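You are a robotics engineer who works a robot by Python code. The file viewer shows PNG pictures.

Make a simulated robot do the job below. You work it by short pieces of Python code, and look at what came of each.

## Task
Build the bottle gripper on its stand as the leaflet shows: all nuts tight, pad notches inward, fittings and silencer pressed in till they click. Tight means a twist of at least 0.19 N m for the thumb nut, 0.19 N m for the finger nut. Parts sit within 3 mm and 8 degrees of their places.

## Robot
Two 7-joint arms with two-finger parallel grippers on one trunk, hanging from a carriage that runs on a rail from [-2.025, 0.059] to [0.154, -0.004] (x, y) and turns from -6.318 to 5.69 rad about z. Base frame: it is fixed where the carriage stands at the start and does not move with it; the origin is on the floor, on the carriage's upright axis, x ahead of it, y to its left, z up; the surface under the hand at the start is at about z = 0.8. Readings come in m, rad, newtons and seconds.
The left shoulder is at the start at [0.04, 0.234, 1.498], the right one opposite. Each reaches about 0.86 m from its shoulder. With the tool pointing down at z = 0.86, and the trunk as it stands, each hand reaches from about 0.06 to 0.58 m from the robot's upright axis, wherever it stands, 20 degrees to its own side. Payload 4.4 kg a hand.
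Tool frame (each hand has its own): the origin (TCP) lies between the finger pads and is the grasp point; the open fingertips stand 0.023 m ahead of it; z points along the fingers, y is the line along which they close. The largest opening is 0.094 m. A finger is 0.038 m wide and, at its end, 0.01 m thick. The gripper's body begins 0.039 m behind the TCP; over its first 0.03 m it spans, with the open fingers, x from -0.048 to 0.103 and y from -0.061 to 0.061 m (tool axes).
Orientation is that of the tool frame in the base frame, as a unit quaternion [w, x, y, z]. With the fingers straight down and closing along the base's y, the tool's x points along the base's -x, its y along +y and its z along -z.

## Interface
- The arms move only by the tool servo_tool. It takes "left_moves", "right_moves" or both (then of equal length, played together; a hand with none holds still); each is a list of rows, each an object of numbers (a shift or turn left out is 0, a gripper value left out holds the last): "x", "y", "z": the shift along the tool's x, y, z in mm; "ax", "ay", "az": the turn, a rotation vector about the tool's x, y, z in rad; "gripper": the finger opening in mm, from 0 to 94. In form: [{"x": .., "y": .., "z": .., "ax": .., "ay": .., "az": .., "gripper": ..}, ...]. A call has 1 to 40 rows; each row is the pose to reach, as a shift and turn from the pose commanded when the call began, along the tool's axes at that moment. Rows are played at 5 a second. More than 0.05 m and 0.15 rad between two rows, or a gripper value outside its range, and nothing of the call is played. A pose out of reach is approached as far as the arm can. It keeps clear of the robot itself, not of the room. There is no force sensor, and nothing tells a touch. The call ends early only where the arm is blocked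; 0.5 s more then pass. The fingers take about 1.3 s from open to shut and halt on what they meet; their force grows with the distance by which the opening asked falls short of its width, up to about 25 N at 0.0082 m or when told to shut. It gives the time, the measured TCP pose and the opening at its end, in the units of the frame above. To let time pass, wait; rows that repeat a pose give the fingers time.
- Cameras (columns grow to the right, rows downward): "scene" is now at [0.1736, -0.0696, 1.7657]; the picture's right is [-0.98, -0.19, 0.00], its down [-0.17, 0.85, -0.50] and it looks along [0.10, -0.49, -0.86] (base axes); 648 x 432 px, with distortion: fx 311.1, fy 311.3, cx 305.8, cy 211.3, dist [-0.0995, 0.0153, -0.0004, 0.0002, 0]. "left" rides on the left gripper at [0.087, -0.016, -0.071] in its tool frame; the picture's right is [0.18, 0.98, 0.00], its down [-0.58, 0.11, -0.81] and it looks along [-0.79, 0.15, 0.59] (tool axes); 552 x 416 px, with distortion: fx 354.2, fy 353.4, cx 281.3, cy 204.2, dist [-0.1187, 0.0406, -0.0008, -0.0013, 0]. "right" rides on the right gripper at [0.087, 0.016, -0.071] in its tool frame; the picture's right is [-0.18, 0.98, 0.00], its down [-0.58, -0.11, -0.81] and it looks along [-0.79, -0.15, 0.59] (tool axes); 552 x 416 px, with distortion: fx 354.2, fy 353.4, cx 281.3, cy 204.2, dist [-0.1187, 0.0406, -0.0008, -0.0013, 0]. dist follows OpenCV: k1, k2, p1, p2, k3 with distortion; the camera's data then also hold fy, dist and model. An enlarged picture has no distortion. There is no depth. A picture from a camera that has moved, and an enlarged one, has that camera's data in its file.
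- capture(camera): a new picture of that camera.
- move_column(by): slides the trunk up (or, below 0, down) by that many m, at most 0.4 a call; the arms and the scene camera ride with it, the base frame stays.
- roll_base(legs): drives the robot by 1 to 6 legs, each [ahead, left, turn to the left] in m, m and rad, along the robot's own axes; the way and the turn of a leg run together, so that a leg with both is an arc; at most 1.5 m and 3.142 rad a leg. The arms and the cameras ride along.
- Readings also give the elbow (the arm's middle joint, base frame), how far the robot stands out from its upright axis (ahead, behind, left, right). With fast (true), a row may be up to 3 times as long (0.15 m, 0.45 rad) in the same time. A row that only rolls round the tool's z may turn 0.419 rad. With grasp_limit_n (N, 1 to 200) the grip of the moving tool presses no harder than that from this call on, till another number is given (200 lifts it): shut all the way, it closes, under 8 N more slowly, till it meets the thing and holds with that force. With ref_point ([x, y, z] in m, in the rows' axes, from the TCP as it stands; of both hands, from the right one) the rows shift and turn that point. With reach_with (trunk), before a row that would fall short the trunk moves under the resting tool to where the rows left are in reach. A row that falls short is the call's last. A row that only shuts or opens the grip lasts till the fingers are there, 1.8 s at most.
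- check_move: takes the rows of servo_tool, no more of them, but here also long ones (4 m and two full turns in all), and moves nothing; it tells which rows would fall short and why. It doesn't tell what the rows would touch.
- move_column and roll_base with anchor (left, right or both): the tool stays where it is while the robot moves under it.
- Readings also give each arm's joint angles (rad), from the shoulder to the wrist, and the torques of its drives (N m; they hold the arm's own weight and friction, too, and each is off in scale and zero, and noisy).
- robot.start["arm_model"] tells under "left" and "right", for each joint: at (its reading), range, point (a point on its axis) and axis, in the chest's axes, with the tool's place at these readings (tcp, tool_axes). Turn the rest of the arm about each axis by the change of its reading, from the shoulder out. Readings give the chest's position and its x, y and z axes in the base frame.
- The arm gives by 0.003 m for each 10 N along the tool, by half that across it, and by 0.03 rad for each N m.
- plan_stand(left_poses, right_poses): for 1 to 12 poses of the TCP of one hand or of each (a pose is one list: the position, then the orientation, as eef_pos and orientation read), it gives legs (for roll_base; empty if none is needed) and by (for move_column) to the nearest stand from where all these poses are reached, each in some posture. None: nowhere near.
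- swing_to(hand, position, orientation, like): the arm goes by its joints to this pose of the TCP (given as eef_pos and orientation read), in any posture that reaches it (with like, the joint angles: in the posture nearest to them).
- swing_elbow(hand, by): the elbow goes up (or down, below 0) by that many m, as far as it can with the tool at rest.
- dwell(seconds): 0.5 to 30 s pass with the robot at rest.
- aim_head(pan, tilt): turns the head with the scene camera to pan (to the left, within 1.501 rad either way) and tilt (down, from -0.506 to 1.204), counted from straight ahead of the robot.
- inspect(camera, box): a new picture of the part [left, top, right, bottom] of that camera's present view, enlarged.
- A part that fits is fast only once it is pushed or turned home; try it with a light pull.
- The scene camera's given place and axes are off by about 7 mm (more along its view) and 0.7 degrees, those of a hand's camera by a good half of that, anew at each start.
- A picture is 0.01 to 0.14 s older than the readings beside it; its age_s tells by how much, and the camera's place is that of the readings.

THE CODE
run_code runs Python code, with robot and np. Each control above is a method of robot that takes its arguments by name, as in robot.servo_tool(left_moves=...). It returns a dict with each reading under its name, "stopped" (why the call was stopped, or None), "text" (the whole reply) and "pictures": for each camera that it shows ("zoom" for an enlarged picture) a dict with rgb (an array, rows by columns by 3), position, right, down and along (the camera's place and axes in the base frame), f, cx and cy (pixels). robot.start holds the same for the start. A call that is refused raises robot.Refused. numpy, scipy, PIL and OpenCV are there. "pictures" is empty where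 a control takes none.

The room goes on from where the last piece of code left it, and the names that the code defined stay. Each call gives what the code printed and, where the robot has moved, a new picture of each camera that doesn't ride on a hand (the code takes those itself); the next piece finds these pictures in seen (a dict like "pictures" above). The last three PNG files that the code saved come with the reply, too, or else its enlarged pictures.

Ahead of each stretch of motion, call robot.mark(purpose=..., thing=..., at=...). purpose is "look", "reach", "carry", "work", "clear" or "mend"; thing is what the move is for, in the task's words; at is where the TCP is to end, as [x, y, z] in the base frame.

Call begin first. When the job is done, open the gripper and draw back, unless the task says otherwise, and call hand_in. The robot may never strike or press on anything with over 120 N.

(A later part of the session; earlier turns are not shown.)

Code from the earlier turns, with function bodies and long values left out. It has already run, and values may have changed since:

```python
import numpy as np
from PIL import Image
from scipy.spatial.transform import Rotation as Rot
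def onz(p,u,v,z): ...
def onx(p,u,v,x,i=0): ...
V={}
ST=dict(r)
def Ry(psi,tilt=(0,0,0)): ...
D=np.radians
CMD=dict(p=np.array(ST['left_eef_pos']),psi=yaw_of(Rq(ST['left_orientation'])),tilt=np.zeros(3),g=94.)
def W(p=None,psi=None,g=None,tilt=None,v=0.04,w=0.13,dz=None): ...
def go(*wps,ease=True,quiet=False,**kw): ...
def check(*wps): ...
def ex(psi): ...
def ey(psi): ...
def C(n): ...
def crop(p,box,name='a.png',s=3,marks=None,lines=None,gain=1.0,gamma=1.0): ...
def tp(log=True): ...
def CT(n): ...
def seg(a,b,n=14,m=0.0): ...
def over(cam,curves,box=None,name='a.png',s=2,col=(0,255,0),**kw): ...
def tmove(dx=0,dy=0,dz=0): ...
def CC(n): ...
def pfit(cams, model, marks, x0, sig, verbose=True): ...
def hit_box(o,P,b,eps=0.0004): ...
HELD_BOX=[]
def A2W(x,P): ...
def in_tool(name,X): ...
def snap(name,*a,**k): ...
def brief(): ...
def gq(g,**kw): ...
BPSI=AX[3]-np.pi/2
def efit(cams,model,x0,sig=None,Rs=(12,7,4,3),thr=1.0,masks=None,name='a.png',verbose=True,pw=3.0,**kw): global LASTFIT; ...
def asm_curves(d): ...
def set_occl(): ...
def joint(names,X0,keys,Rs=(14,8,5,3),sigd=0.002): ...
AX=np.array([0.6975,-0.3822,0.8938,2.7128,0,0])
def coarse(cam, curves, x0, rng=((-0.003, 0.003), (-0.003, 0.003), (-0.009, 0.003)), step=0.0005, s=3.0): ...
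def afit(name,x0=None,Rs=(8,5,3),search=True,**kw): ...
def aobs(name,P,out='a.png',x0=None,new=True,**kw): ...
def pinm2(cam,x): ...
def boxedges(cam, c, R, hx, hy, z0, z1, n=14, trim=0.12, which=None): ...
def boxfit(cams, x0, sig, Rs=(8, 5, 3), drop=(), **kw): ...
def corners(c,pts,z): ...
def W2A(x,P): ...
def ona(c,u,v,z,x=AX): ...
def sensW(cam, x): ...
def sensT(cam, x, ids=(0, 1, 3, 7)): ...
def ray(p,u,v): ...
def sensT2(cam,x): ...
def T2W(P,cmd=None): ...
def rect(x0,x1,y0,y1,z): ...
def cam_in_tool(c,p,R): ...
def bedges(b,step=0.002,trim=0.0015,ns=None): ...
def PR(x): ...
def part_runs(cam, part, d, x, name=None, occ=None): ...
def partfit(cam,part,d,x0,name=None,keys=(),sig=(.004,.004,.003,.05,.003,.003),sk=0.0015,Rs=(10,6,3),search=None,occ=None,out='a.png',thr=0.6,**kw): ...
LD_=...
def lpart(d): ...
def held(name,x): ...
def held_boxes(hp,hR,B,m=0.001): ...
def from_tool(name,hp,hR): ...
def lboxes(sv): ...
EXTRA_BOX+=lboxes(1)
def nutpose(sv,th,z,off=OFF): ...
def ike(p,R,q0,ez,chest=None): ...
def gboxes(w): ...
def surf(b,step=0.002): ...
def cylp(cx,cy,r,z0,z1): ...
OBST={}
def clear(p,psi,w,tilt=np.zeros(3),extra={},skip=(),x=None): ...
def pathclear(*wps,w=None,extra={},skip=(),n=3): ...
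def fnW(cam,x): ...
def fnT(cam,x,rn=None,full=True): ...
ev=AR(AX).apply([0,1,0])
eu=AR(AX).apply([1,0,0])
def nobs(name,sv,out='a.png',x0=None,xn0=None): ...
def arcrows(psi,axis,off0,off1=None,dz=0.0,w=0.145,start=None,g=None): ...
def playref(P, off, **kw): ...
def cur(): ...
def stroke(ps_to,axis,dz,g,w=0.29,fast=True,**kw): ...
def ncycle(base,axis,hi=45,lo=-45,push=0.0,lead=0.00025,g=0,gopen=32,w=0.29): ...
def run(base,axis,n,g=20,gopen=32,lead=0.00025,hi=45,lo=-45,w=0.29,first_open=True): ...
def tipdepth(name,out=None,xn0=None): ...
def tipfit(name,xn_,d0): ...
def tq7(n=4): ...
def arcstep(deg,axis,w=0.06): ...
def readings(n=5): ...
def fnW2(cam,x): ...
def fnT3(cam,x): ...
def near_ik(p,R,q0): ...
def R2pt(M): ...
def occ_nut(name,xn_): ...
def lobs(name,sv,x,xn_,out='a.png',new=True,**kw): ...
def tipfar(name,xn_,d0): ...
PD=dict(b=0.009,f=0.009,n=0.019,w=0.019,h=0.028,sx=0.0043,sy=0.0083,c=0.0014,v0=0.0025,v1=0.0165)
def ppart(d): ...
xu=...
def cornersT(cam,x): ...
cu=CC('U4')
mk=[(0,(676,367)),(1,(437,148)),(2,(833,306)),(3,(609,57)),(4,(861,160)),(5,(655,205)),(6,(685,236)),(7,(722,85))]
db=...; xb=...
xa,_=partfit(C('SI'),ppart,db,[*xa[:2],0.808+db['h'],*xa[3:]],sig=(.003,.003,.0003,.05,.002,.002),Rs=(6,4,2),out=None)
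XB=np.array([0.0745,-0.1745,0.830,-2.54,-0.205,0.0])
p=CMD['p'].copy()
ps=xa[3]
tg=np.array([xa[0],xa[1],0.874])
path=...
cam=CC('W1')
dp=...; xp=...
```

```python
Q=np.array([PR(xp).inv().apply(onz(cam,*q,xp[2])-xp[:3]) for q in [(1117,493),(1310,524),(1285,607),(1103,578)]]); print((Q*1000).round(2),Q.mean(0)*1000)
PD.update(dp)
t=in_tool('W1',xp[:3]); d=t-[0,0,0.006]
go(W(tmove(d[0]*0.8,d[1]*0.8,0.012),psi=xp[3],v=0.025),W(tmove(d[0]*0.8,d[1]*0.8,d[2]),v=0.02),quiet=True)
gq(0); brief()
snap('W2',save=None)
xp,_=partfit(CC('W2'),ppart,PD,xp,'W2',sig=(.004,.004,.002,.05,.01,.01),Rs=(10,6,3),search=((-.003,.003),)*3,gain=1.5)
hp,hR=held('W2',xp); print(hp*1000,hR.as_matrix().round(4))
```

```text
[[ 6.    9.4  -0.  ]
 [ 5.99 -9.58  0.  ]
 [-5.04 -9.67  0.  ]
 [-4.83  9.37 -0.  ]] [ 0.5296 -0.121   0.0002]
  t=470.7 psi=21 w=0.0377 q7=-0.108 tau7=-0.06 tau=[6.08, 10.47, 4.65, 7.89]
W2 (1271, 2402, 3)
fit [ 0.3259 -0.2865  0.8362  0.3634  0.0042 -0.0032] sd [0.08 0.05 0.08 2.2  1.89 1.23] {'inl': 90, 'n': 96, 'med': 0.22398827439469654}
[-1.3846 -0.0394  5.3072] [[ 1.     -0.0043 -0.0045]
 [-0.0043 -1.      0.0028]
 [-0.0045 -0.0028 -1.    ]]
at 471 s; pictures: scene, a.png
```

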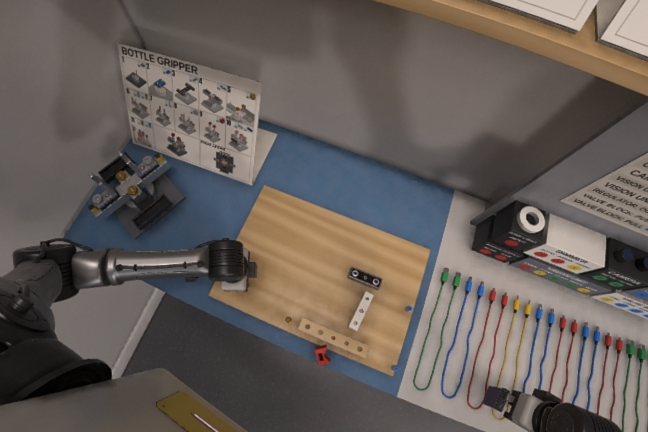

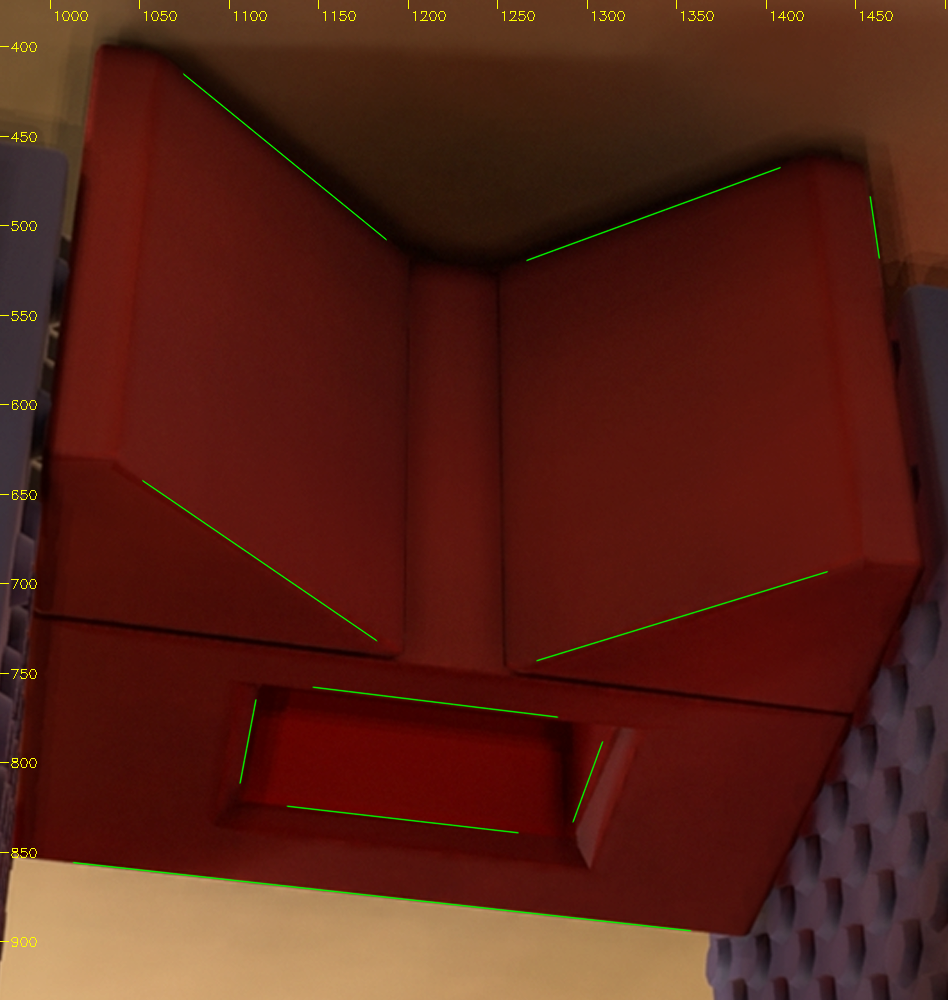

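```python
SL=np.array([0.0005,0,0])
def slot_in_tool(hp,hR): return hp+hR.apply(SL+[0,0,-PD['h']])
sb_=slot_in_tool(hp,hR); print(sb_*1000)
tn=A2W(AX,[0,0.0415,0.111]); tg=tn-sb_[0]*ex(BPSI)-sb_[1]*ey(BPSI)+[0,0,sb_[2]+0.009]
robot.mark(purpose='carry',thing='pad',at=[float(tg[0]),float(tg[1]),1.008])
p=CMD['p'].copy(); PB_=dict(pad=((-0.012,0.019),(-0.02,0.02),(0.005,0.034)))
path=[W(dz=0.02,v=0.025),W([p[0]+0.03,p[1]-0.012,0.92],psi=D(28),v=0.04),W(tg+0.10*eu+[0,0,0.004],psi=BPSI-D(5),v=0.045),W(tg+0.012*eu+[0,0,0.010],psi=BPSI,v=0.035),W(tg,v=0.015)]
pathclear(*path,w=0.038,extra=PB_)
go(*path); print(ST['left_elbow'])
def occ_boxes(name,B):
    c_=V[name]['cmd']; Rt=Ry(float(c_['psi']),c_['tilt']); ot=CT(name)['position']
    def f(cam,Pw):
        Q=Rt.inv().apply(Pw-c_['p']); m=np.zeros(len(Q),bool)
        for b in B: m|=hit_box(ot,Q,b,0)
        return m
    return f
def tobs(name,sv,xl0=None,out='a.png',**kw):
    snap(name,save=None)
    x0=np.r_[A2W(AX,[0,sv*0.0795,0.012]),AX[3]+sv*np.pi/2,0,0] if xl0 is None else xl0
    xl,_=partfit(CC(name),lpart,LD_,x0,name,sig=(.003,.003,.003,.02,.005,.005),Rs=(10,6,3),search=((-.003,.003),(-.003,.003),(-.005,.004)),occ=occ_boxes(name,HELD_BOX),out=out,gain=1.3,**kw)
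    t=in_tool(name,PR(xl).apply([-0.038,0,0.099])+xl[:3]); print(name,'tenon top in tool',(t*1000).round(2),'yaw diff',round((np.degrees(xl[3]-CMD['psi'])+45)%90-45,2),'origin z',round(xl[2],4)); return t,xl
HELD_BOX[:]=held_boxes(hp,hR,ppart(PD)[1])
t,xl=tobs('W3',1,box=[500,0,1900,1000],s=0.95)
s,x=aobs('W3',[0,0.0415,0.111],out=None,new=False)
xp,_=partfit(CC('W3'),ppart,PD,from_tool('W3',hp,hR),'W3',sig=(.002,.002,.002,.02,.01,.01),Rs=(8,5,3),out=None)
hp,hR=held('W3',xp); print('slot',slot_in_tool(hp,hR)*1000,hR.as_matrix()[:,0].round(4))
```

```text
[-0.762 -0.119 32.651]
((np.float64(7.7), 'pad', 'tenon+1'), 13, [0.681, -0.419, 1.046])
((np.float64(8.7), 'pad', 'tenon+1'), 13, [0.679, -0.419, 1.048])
((np.float64(9.8), 'pad', 'tenon+1'), 13, [0.678, -0.418, 1.049])
 t=474.3 pos=[ 0.6808 -0.42    1.0456] err_mm=[ 0.13 -0.72 -0.87] psi=65.4 dpsi=-0.19 tilt=[ 0.003  -0.0042] w=0.0377
   q=[-0.309, 1.868, -0.548, 1.806, 1.724, -0.682, -0.112] tau=[9.74, 26.5, 7.57, -1.75, 0.01, -0.11, -0.03] stop=None
[0.7159, -0.2126, 1.4597]
W3 (1271, 2402, 3)
fit [ 0.663  -0.4536  0.913   4.2803 -0.0026  0.006 ] sd [0.06 0.1  0.26 1.22 1.01 0.66] {'inl': 121, 'n': 194, 'med': 0.8148424462060037}
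W3 tenon top in tool [-0.06 -1.29 34.6 ] yaw diff -0.17 origin z 0.913
fit [ 0.6961 -0.3845  0.895   2.7141 -0.0014  0.0017] sd [0.07 0.07 0.18 0.63 0.77 0.66] {'inl': 126, 'n': 164, 'med': 0.4599286020582367}
W3 target in tool [-3.21 -0.31 40.34] asm yaw - tool yaw 0.09 z lag mm -1.2
fit [ 0.6802 -0.4203  1.0413  1.1446  0.0094  0.0025] sd [0.04 0.1  0.09 2.29 1.52 1.74] {'inl': 79, 'n': 95, 'med': 0.29057047299262684}
slot [-0.4154 -0.2057 32.4737] [ 1.     -0.0029 -0.0076]
at 474 s; pictures: scene, a.png
```

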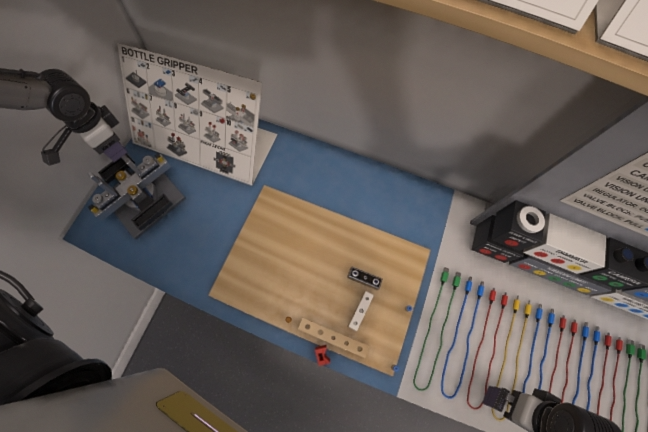

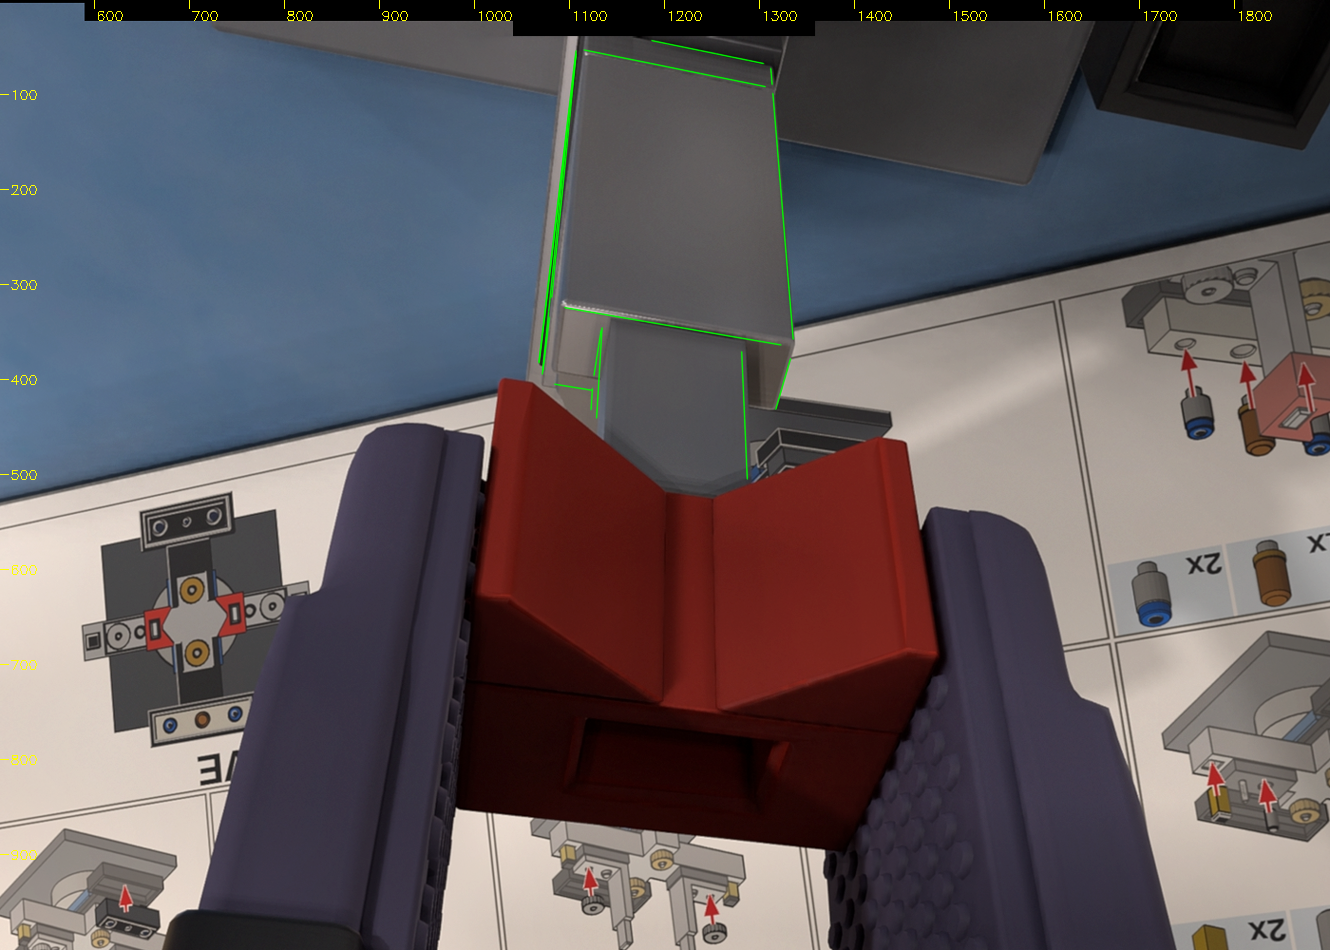

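```python
def postm(cam,x):
    # inner face of the post and tenon, seen from the centre; x = tenon top centre (tool frame), rx, ry, rz
    R=Rot.from_rotvec(x[3:6]); w=0.0139; tw=0.008; hs=0.030
    E=[seg([0.005,-w,hs+0.002],[0.005,-w,hs+0.058],30),seg([0.005,w,hs+0.002],[0.005,w,hs+0.058],30),
       seg([0.004,tw,hs-0.002],[0.004,tw,0.012],14),seg([0.004,-tw,hs-0.002],[0.004,-tw,0.013],14),
       seg([-0.005,-w+0.001,hs],[-0.005,-tw-0.0025,hs],6),seg([-0.005,w-0.0005,hs],[-0.005,tw+0.0035,hs],5),
       seg([-0.004,w,hs],[0.004,w,hs],8),seg([0.005,-w+0.002,hs],[0.005,w-0.002,hs],16)]
    return [R.apply(e)+x[:3] for e in E]
ct=CT('W3'); y0=np.r_[s,0,0,0]
over(ct,postm(ct,y0),box=[1000,30,1420,530],s=2.2,gain=1.6,name='a.png')
y=efit(ct,postm,y0,sig=[.003,.002,.003,.004,.004,.004],Rs=(6,4,3),thr=0.5,name='b.png',box=[1000,30,1420,530],s=2.2,gain=1.6)
```

```text
fit [-0.0022 -0.0005  0.0383  0.0038 -0.0004  0.0001] sd [0.14 0.05 0.21 0.75 1.27 1.3 ] {'inl': 76, 'n': 123, 'med': 0.5504537396164282}
at 474 s; pictures: a.png, b.png
```

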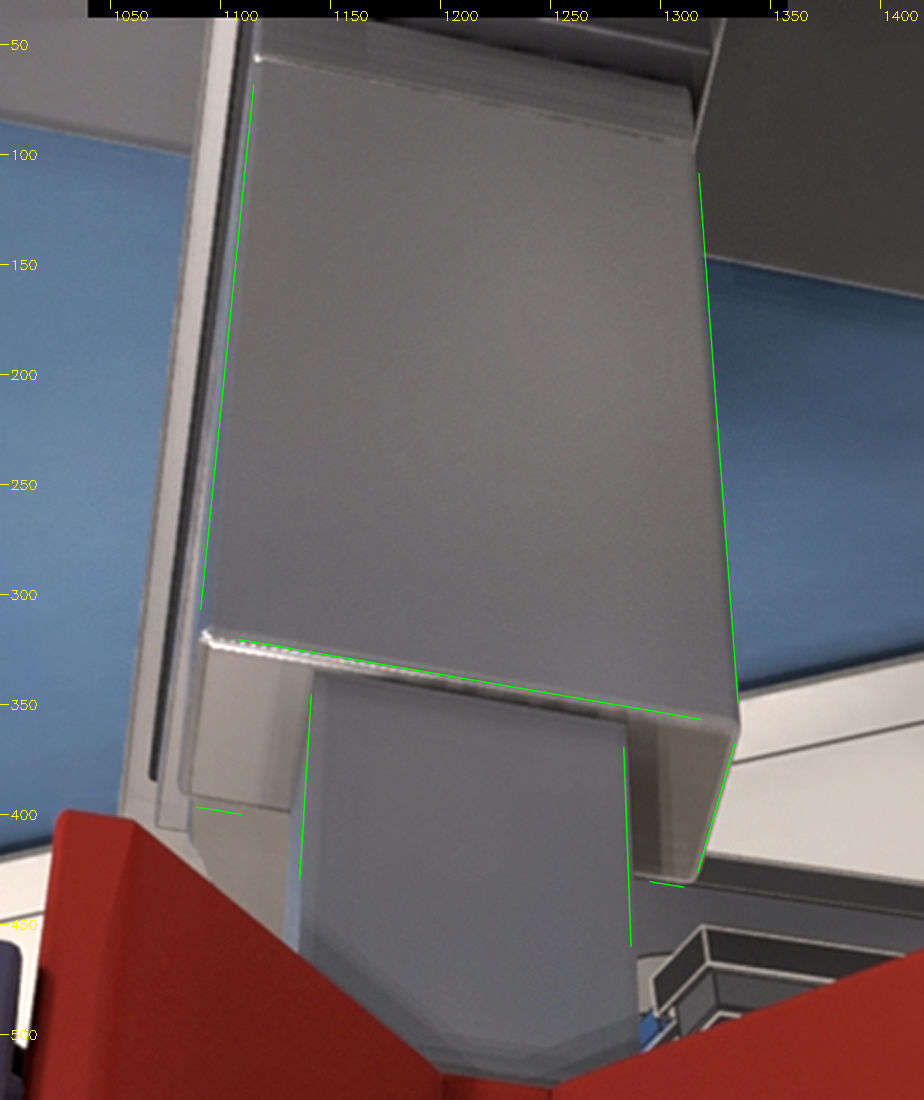

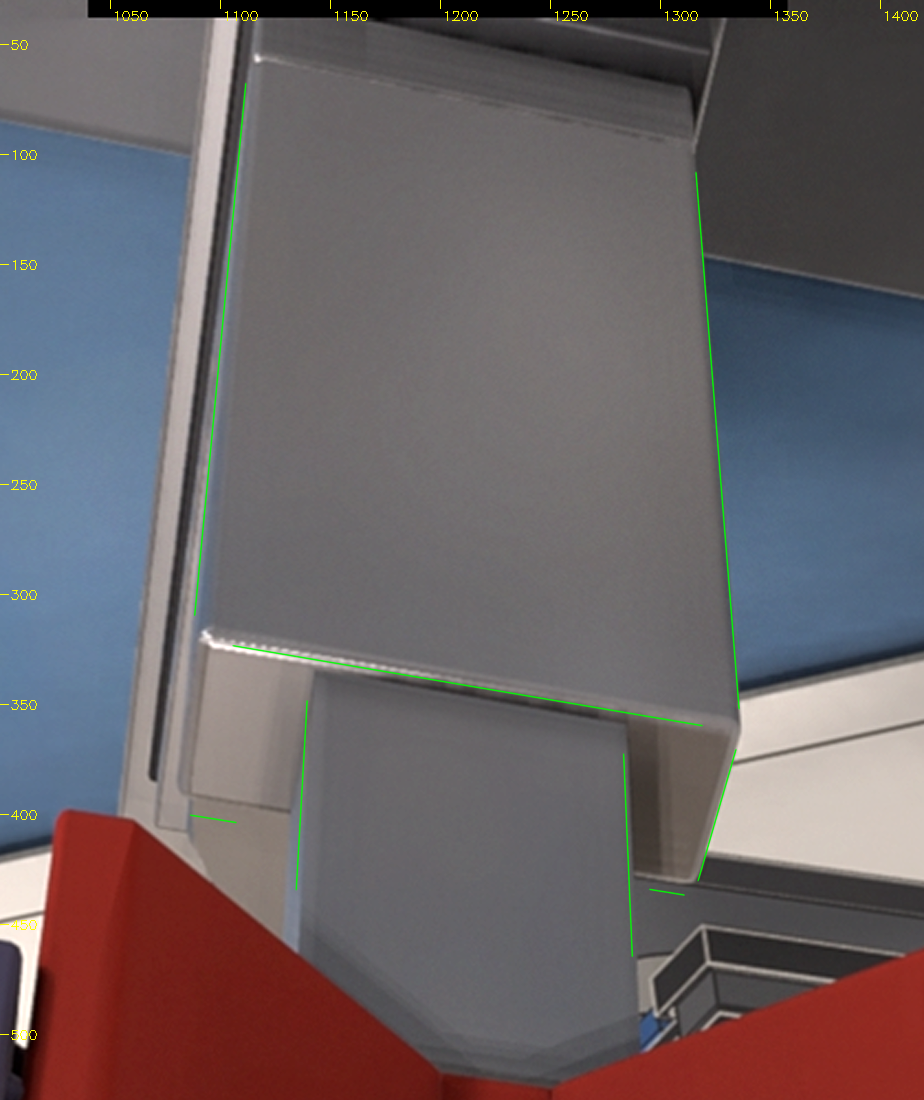

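```python
go(W(tmove(-0.0020,-0.0001,0.0065),v=0.01),quiet=True); brief()
s,x=aobs('W4',[0,0.0415,0.111],out=None,x0=x)
ct=CT('W4'); over(ct,postm(ct,np.r_[s,0,0,0]),box=[1000,30,1420,600],s=1.9,gain=1.6,name='a.png')
```

```text
t=475.0 psi=65 w=0.0377 q7=-0.101 tau7=-0.03 tau=[10.82, 27.1, 7.12, -1.54]
W4 (1271, 2402, 3)
fit [ 0.6962 -0.3849  0.8943  2.7136 -0.0029  0.0034] sd [0.07 0.07 0.17 0.6  0.72 0.66] {'inl': 135, 'n': 162, 'med': 0.3601794158509416}
W4 target in tool [-1.29  0.18 34.44] asm yaw - tool yaw 0.07 z lag mm -0.5
at 475 s; pictures: scene, a.png
```

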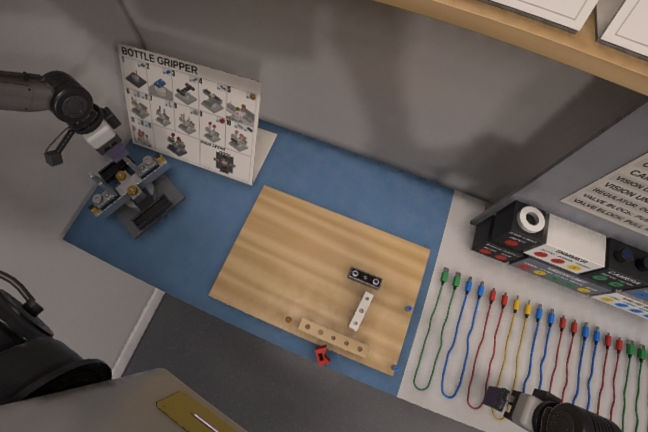

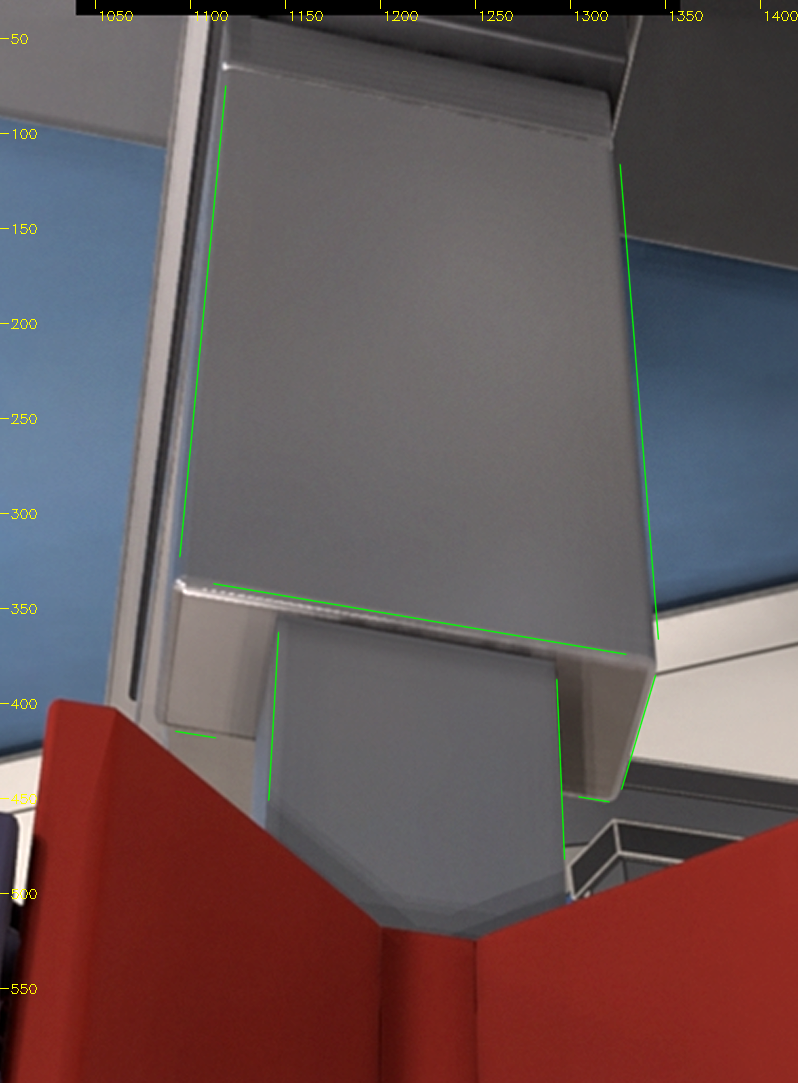

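```python
robot.mark(purpose='work',thing='pad',at=[float(a) for a in tmove(-0.0004,0.0001,0.034)])
go(W(tmove(-0.0004,0.0001,0.002),v=0.005),W(tmove(-0.0004,0.0001,0.009),v=0.006),quiet=True); brief()
s,x=aobs('W5',[0,0.0415,0.111],out=None,x0=x)
xp,_=partfit(CC('W5'),ppart,PD,from_tool('W5',hp,hR),'W5',sig=(.002,.002,.002,.02,.02,.02),Rs=(8,5,3),out=None)
h2=held('W5',xp); print('slot',slot_in_tool(*h2)*1000)
ct=CT('W5'); over(ct,postm(ct,np.r_[s,0,0,0]),box=[900,30,1600,930],s=1.2,gain=1.6,name='a.png')
```

```text
t=475.8 psi=65 w=0.0377 q7=-0.094 tau7=-0.12 tau=[10.45, 25.03, 7.7, -2.18]
W5 (1271, 2402, 3)
fit [ 0.6965 -0.3847  0.894   2.7118 -0.0035  0.0044] sd [0.05 0.06 0.14 0.47 0.51 0.6 ] {'inl': 143, 'n': 173, 'med': 0.24577407873592172}
W5 target in tool [-0.46  0.28 25.72] asm yaw - tool yaw -0.04 z lag mm -0.2
fit [ 0.6792 -0.4225  1.0258  1.1419  0.0113  0.0042] sd [0.04 0.1  0.09 2.57 1.73 1.99] {'inl': 76, 'n': 95, 'med': 0.24423973977399502}
slot [-0.428  -0.2639 32.4998]
at 476 s; pictures: scene, a.png
```

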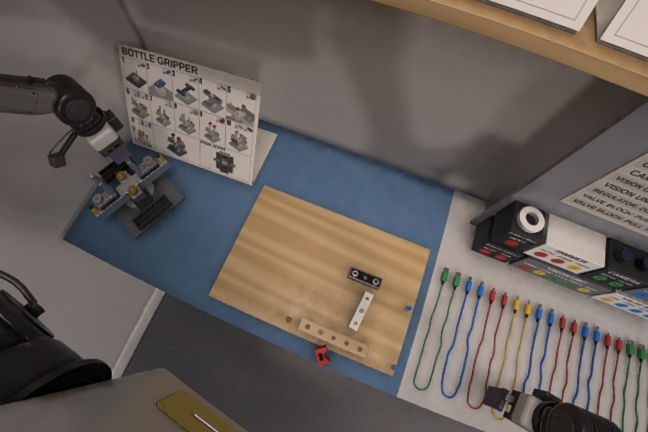

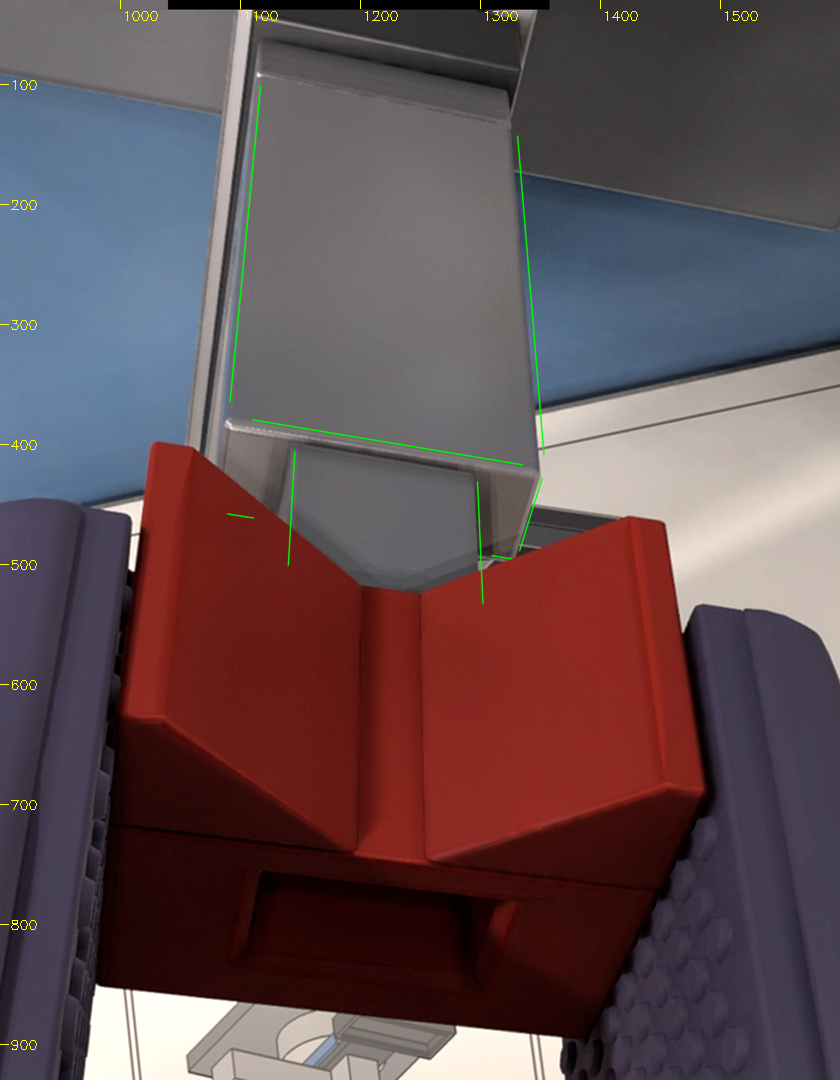

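```python
go(W(tmove(0,0,0.021),v=0.012),W(tmove(0,0,0.026),v=0.005),quiet=True); brief()
s,x=aobs('W6',[0,0.0415,0.111],out=None,x0=x)
xp,_=partfit(CC('W6'),ppart,PD,from_tool('W6',hp,hR),'W6',sig=(.002,.002,.002,.02,.02,.02),Rs=(8,5,3),out=None)
h2=held('W6',xp); print('slot',slot_in_tool(*h2)*1000,'pad bottom above beam',0.111+s[2]-slot_in_tool(*h2)[2])
crop('W6',[900,30,1600,1030],'a.png',1.1,gain=1.6)
```

```text
t=477.2 psi=65 w=0.0377 q7=-0.075 tau7=0.19 tau=[8.98, 20.89, 6.93, -2.7]
W6 (1271, 2402, 3)
fit [ 0.6963 -0.3843  0.8897  2.7111 -0.0033  0.0041] sd [0.05 0.05 0.11 0.47 0.5  0.6 ] {'inl': 146, 'n': 188, 'med': 0.3192941830717324}
W6 target in tool [-0.2  -0.16  4.04] asm yaw - tool yaw -0.08 z lag mm 4.1
fit [ 0.6792 -0.4225  0.9998  1.1435  0.0107  0.0036] sd [0.04 0.1  0.09 2.54 1.69 1.96] {'inl': 78, 'n': 95, 'med': 0.23180047507725512}
slot [-0.445  -0.2149 32.4641] pad bottom above beam 0.082572253769193
at 477 s; pictures: scene, a.png
```

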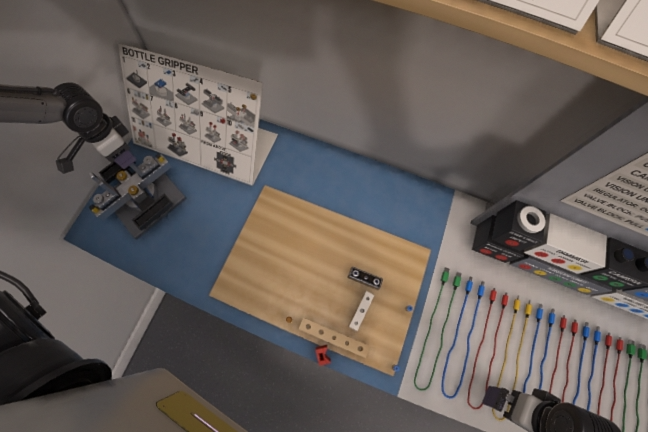

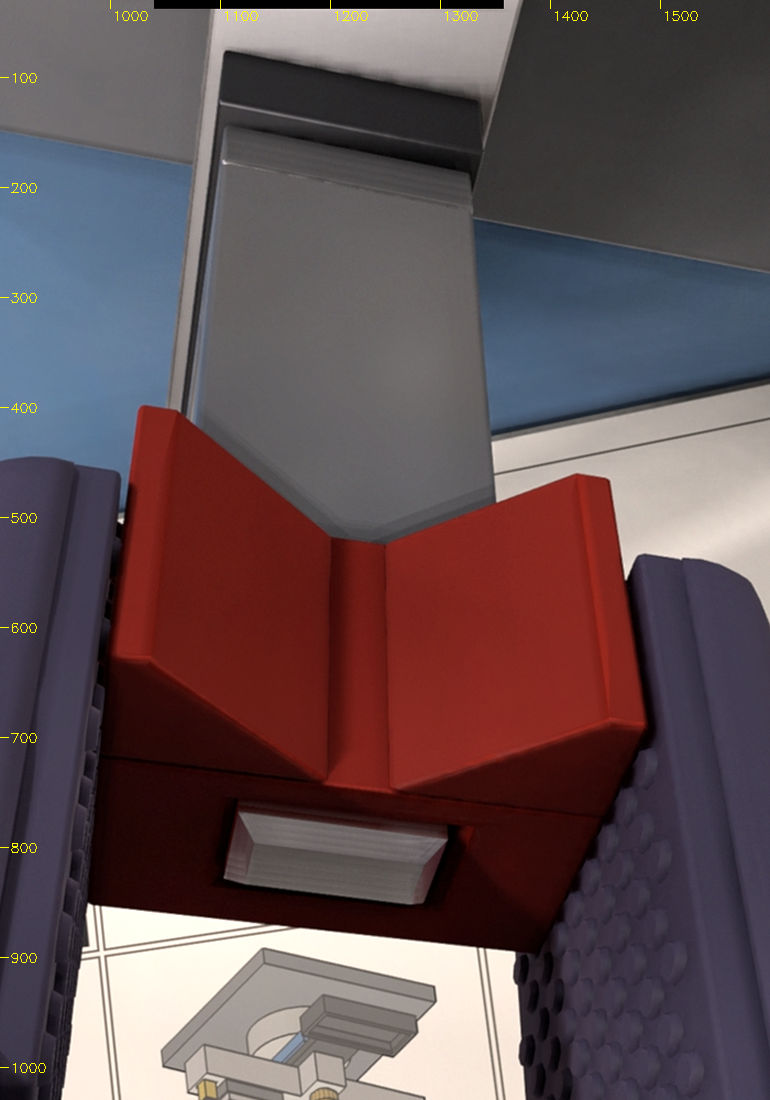

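```python
crop('W6',[1060,720,1360,900],'a.png',4,gain=2.2)
# tenon length from an earlier side view (S10: the near finger seen from the side)
crop('S10',[1850,560,2250,1050],'b.png',2,gain=1.3)
r=robot.inspect(camera='scene',box=[85,135,165,195]); z=r['pictures']['zoom']; Image.fromarray(z['rgb']).resize((1200,int(1200*z['rgb'].shape[0]/z['rgb'].shape[1])),Image.BICUBIC).save('c.png')
```

```text
at 477 s; pictures: a.png, b.png, c.png
```

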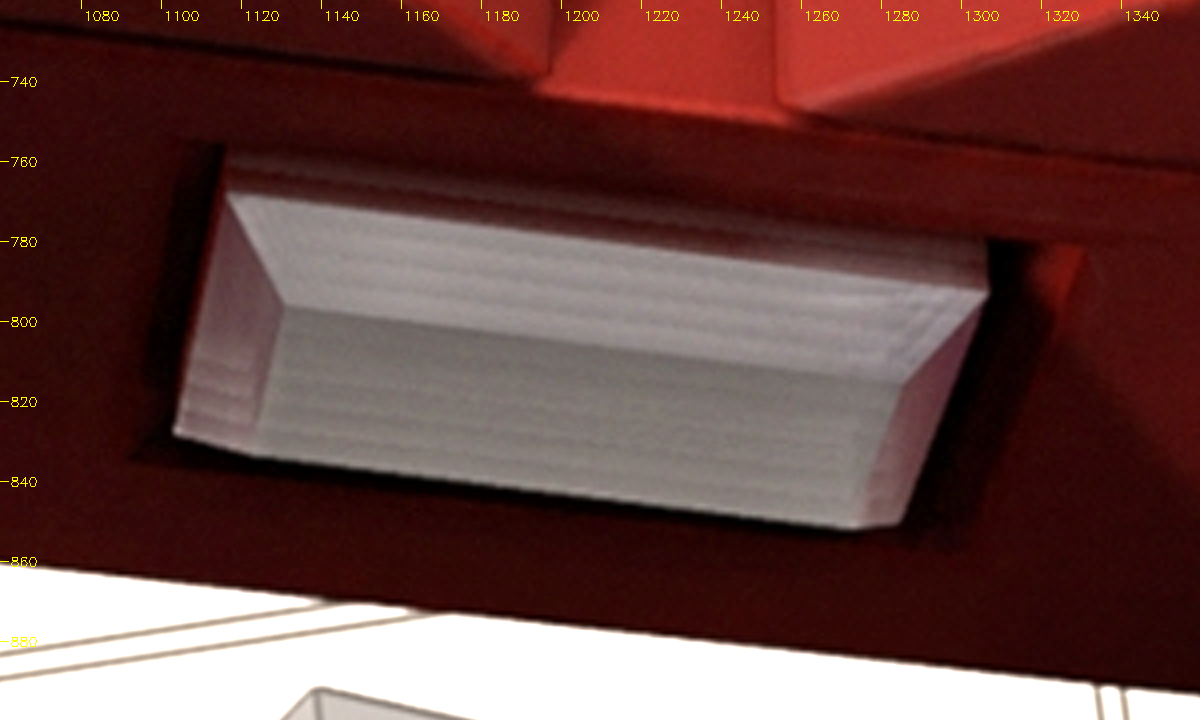

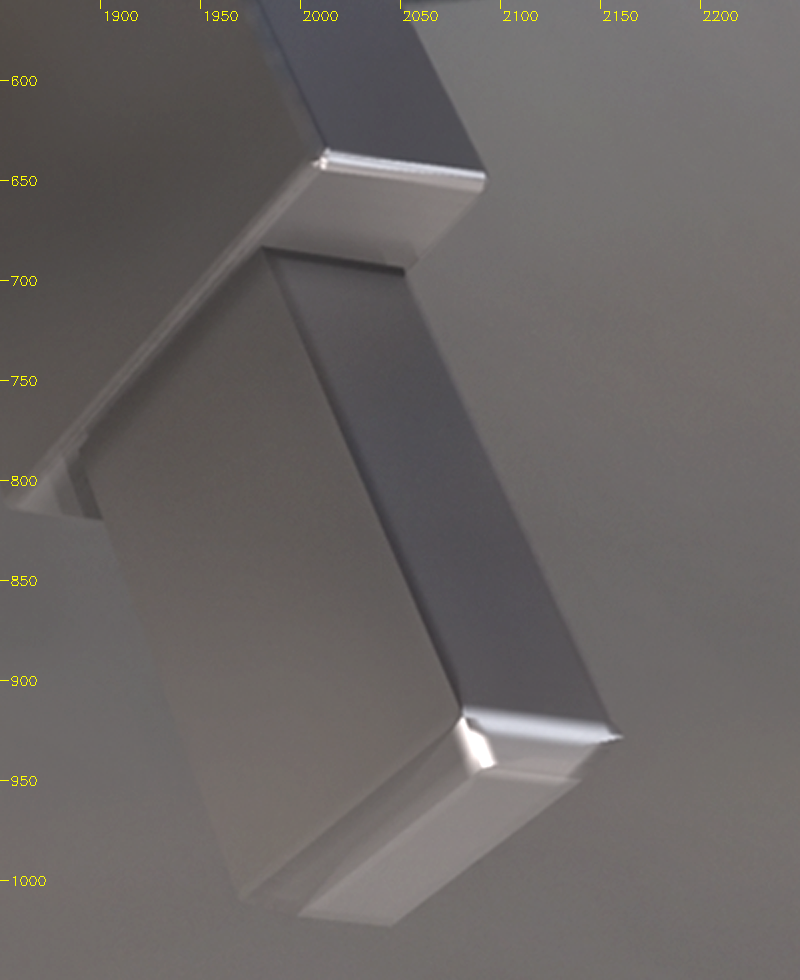

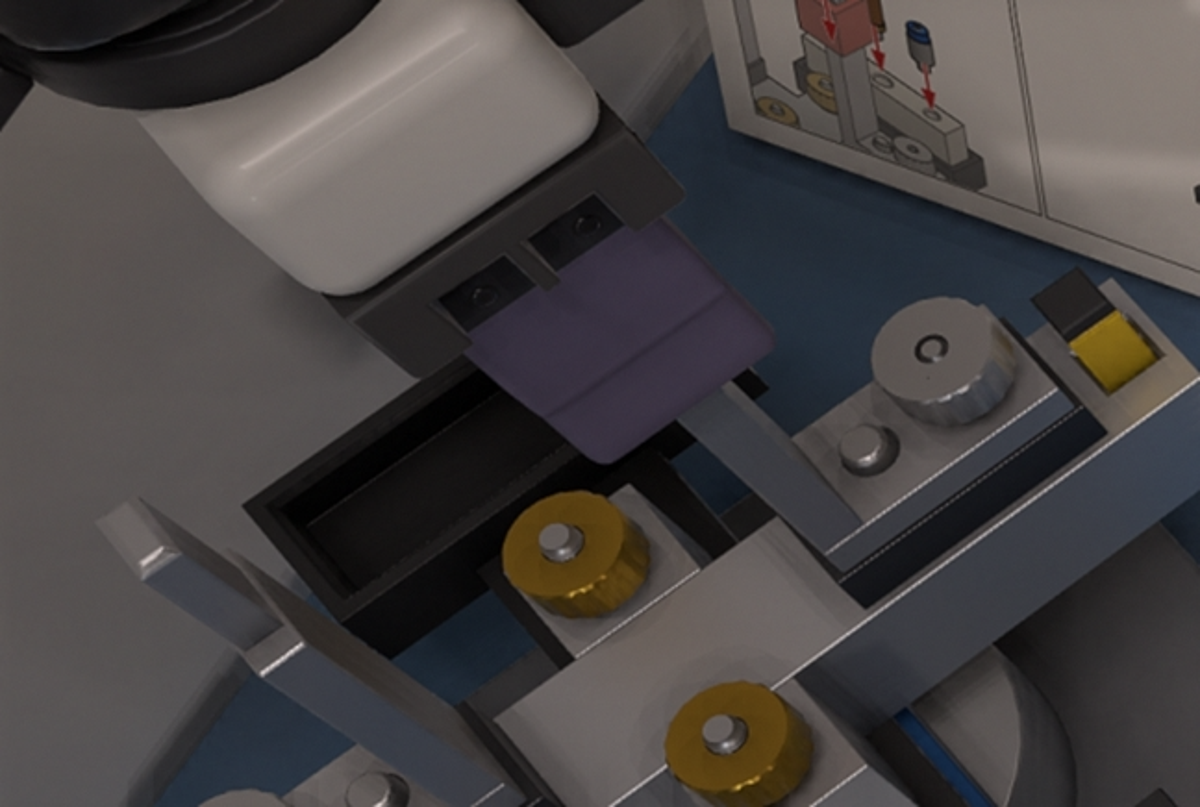

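```python
ct=CT('W6'); top_t=h2[0]; print('pad top in tool',top_t*1000)
for z in (5.5,5.0,4.5,4.0,3.5):
    Q=np.array([onz(ct,*q,z/1000) for q in [(1117,768),(1307,793),(1284,851),(1103,828)]]); print(z,(Q.mean(0)*1000).round(2),(np.linalg.norm(np.roll(Q,-1,0)-Q,axis=1)*1000).round(2))
Q=np.array([onz(ct,*q,top_t[2]) for q in [(1103,754),(1332,782),(1300,858),(1093,834)]]); print('slot mouth',(Q.mean(0)*1000).round(2),(np.linalg.norm(np.roll(Q,-1,0)-Q,axis=1)*1000).round(2))
for z in (4.0,3.0,2.0):
    Q=np.array([onz(ct,*q,z/1000) for q in [(1131,796),(1286,816),(1274,852),(1122,833)]]); print('flat',z,(Q.mean(0)*1000).round(2),(np.linalg.norm(np.roll(Q,-1,0)-Q,axis=1)*1000).round(2))
# side view S1 (finger on the table): tenon foot and chamfer start on the face toward the camera
for n,pts in (('S1',[(1207,357),(1207,537)]),('S8',[(1235,348),(1235,532)])):
    c_=CT(n); xx={'S1':-0.0013,'S8':0.0001}[n]+0.008; Z=[onx(c_,*q,xx)[2] for q in pts]; print(n,'straight length',(Z[0]-Z[1])*1000)
```

```text
pad top in tool [-1.1707 -0.0012  5.1236]
5.5 [-1.47 -0.22  5.5 ] [16.22  8.26 16.28  8.2 ]
5.0 [-0.86 -0.33  5.  ] [16.12  8.21 16.18  8.15]
4.5 [-0.25 -0.43  4.5 ] [16.01  8.15 16.07  8.09]
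4.0 [ 0.36 -0.54  4.  ] [15.91  8.1  15.97  8.04]
3.5 [ 0.97 -0.64  3.5 ] [15.8   8.05 15.86  7.99]
slot mouth [-0.62  0.01  5.12] [19.2  10.74 18.6  10.69]
flat 4.0 [-1.47 -0.18  4.  ] [13.27  5.11 13.45  5.1 ]
flat 3.0 [-0.23 -0.39  3.  ] [13.1   5.04 13.27  5.03]
flat 2.0 [ 1.01 -0.6   2.  ] [12.92  4.97 13.09  4.97]
S1 straight length 27.971206087740466
S8 straight length 28.646619109612555
at 477 s; pictures: none, as the robot has not moved
```

```python
def padbox(sv): return ((-0.019,0.019),tuple(sorted((sv*0.023,sv*0.051))),(0.081,0.1095))
EXTRA_BOX.append(padbox(1)); OBST['pad+1']=surf(padbox(1)); HELD_BOX[:]=[]
robot.mark(purpose='clear',thing='pad',at=[float(a) for a in CMD['p']+[0,0,0.03]])
gq(50); brief()
p=CMD['p'].copy(); ps=XB[3]+np.pi; rv=np.array([XB[4],XB[5],0]); Rg=Ry(ps,rv)
tg=XB[:3]-Rg.apply([0,0,0.036])
path=[W(p+[0,0,0.022],v=0.025),W(p+0.04*eu+[0,0,0.034],v=0.04),W([0.40,-0.30,0.985],psi=D(50),v=0.048),W(tg+[0.03,-0.008,0.026],psi=ps,tilt=rv,v=0.048),W(tg,v=0.025)]
pathclear(*path); check(*path)
robot.mark(purpose='reach',thing='pad',at=[float(a) for a in XB[:3]-Rg.apply([0,0,0.008])])
go(*path); print(ST['left_elbow'])
snap('X1',save=None); cam=CC('X1')
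xp,dp=partfit(cam,ppart,PD,XB,'X1',sig=(.004,.004,.003,.05,.03,.03),Rs=(10,6,3),search=((-.004,.004),)*3,gain=1.3)
hp,hR=held('X1',xp); print(hp*1000,hR.as_matrix().round(4))
```

```text
t=478.1 psi=65 w=0.0495 q7=-0.073 tau7=-0.06 tau=[10.62, 26.07, 7.38, -0.8]
((np.float64(-1.2), 'tip+1', 'pad+1'), 1, [0.673, -0.418, 1.023])
((np.float64(1.8), 'tip+1', 'pad+1'), 1, [0.666, -0.415, 1.028])
((np.float64(5.7), 'tip+1', 'tenon+1'), 1, [0.66, -0.412, 1.034])
18 every row is in reach
STOPPED time_s: 481.2
left_eef_pos: [0.4675, -0.3387, 1.0049]
left_orientation: [0.027, 0.891, 0.454, 0.004]
left_gripper_width: 0.0609
left_joint angles: [-0.288, 1.262, -0.34, 2.339, 0.846, -1.365, 0.428]
left_joint torques: [2.11, 12.57, 2.2, 10.98, 1.41, 0.75, 0.08]
left_elbow: [0.7176, -0.1557, 1.2541]
right_eef_pos: [-0.3105, -0.2167, 0.9643]
right_orientation: [0.001, 0.773, 0.635, 0.001]
right_gripper_width: 0.0942
right_joint angles: [-0.302, 0.552, 0.204, 2.11, 0.606, -1.827, 0.126]
right_joint torques: [5.26, 7.43, 5.05, 5.15, 0.16, 0.11, -0.01]
right_elbow: [-0.2738, 0.1052, 1.0687]
left joints allow a turn about the tool's z of: [3.491, -3.316]
trunk travel left (down, up): [-0.516, 0.254]
robot x, y, heading: [0.1448, -0.0031, -1.769]
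stands out: [0.345, 0.094, 0.672, 0.505]
chest position: [0.1513, -0.0055, 1.3787]
chest axes: [[-0.1938, -0.981, 0.001], [0.981, -0.1938, 0.0028], [-0.0025, 0.0015, 1.0]]
head pan, tilt: [0.552, 1.201]
stopped in row 9 (left hand): the arm was blocked; the commanded pose is now the measured one
 t=481.2 pos=[ 0.4669 -0.3389  1.006 ] err_mm=[ 392.42 -171.7   140.75] psi=34.5 dpsi=19.34 tilt=[-0.0525 -0.0388] w=0.0609
   q=[-0.288, 1.262, -0.34, 2.339, 0.846, -1.365, 0.428] tau=[2.11, 12.57, 2.2, 10.98, 1.41, 0.75, 0.08] stop=stopped in row 9 (left hand): the arm was blocked; the commanded pose is now the measured one
Traceback (most recent call last):
  File "code206", line 10, in <module>
    go(*path); print(ST['left_elbow'])
    ~~^^^^^^^
  File "code15", line 50, in go
    def go(*wps,ease=True,quiet=False,**kw): return play(plan(wps,ease),quiet,**kw)
                                                    ~~~~^^^^^^^^^^^^^^^^^^^^^^^^^^^
  File "code15", line 47, in play
    print('STOPPED',r['text']); status(); raise RuntimeError('stopped')
                                          ^^^^^^^^^^^^^^^^^^^^^^^^^^^^^
RuntimeError: stopped
at 481 s; pictures: scene
```

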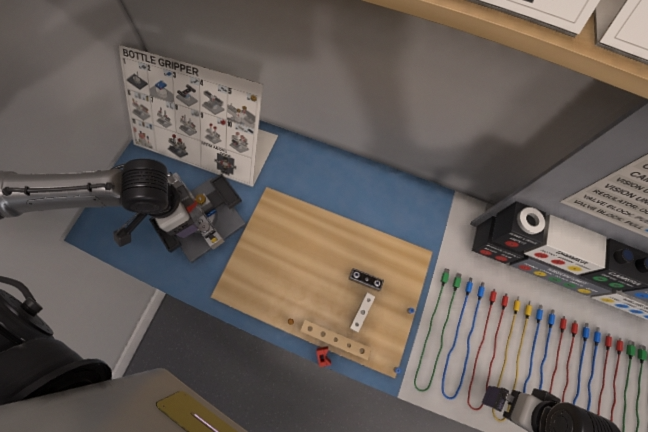

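```python
p_,R_=tp(); ps_,rv_=R2pt(R_.as_matrix()); CMD.update(p=np.array(ST['left_eef_pos']),psi=float(ps_),tilt=rv_,g=50.0); print(CMD)
snap('Y1',save=None)
snap('SJ',[60,130,290,300],6,'scene',save=None); c=V['SJ']; h,w=c['rgb'].shape[:2]
crop('SJ',[0,0,w,h],'a.png',1300/w,gain=1.5)
crop('Y1',[0,0,2402,1271],'b.png',0.56,gain=1.3)
```

```text
{'p': array([ 0.4675, -0.3387,  1.0049]), 'psi': 0.9450184332402592, 'tilt': array([-0.0465, -0.0408, -0.    ]), 'g': 50.0}
Y1 (1271, 2402, 3)
SJ (1124, 1494, 3)
at 494 s; pictures: a.png, b.png
```

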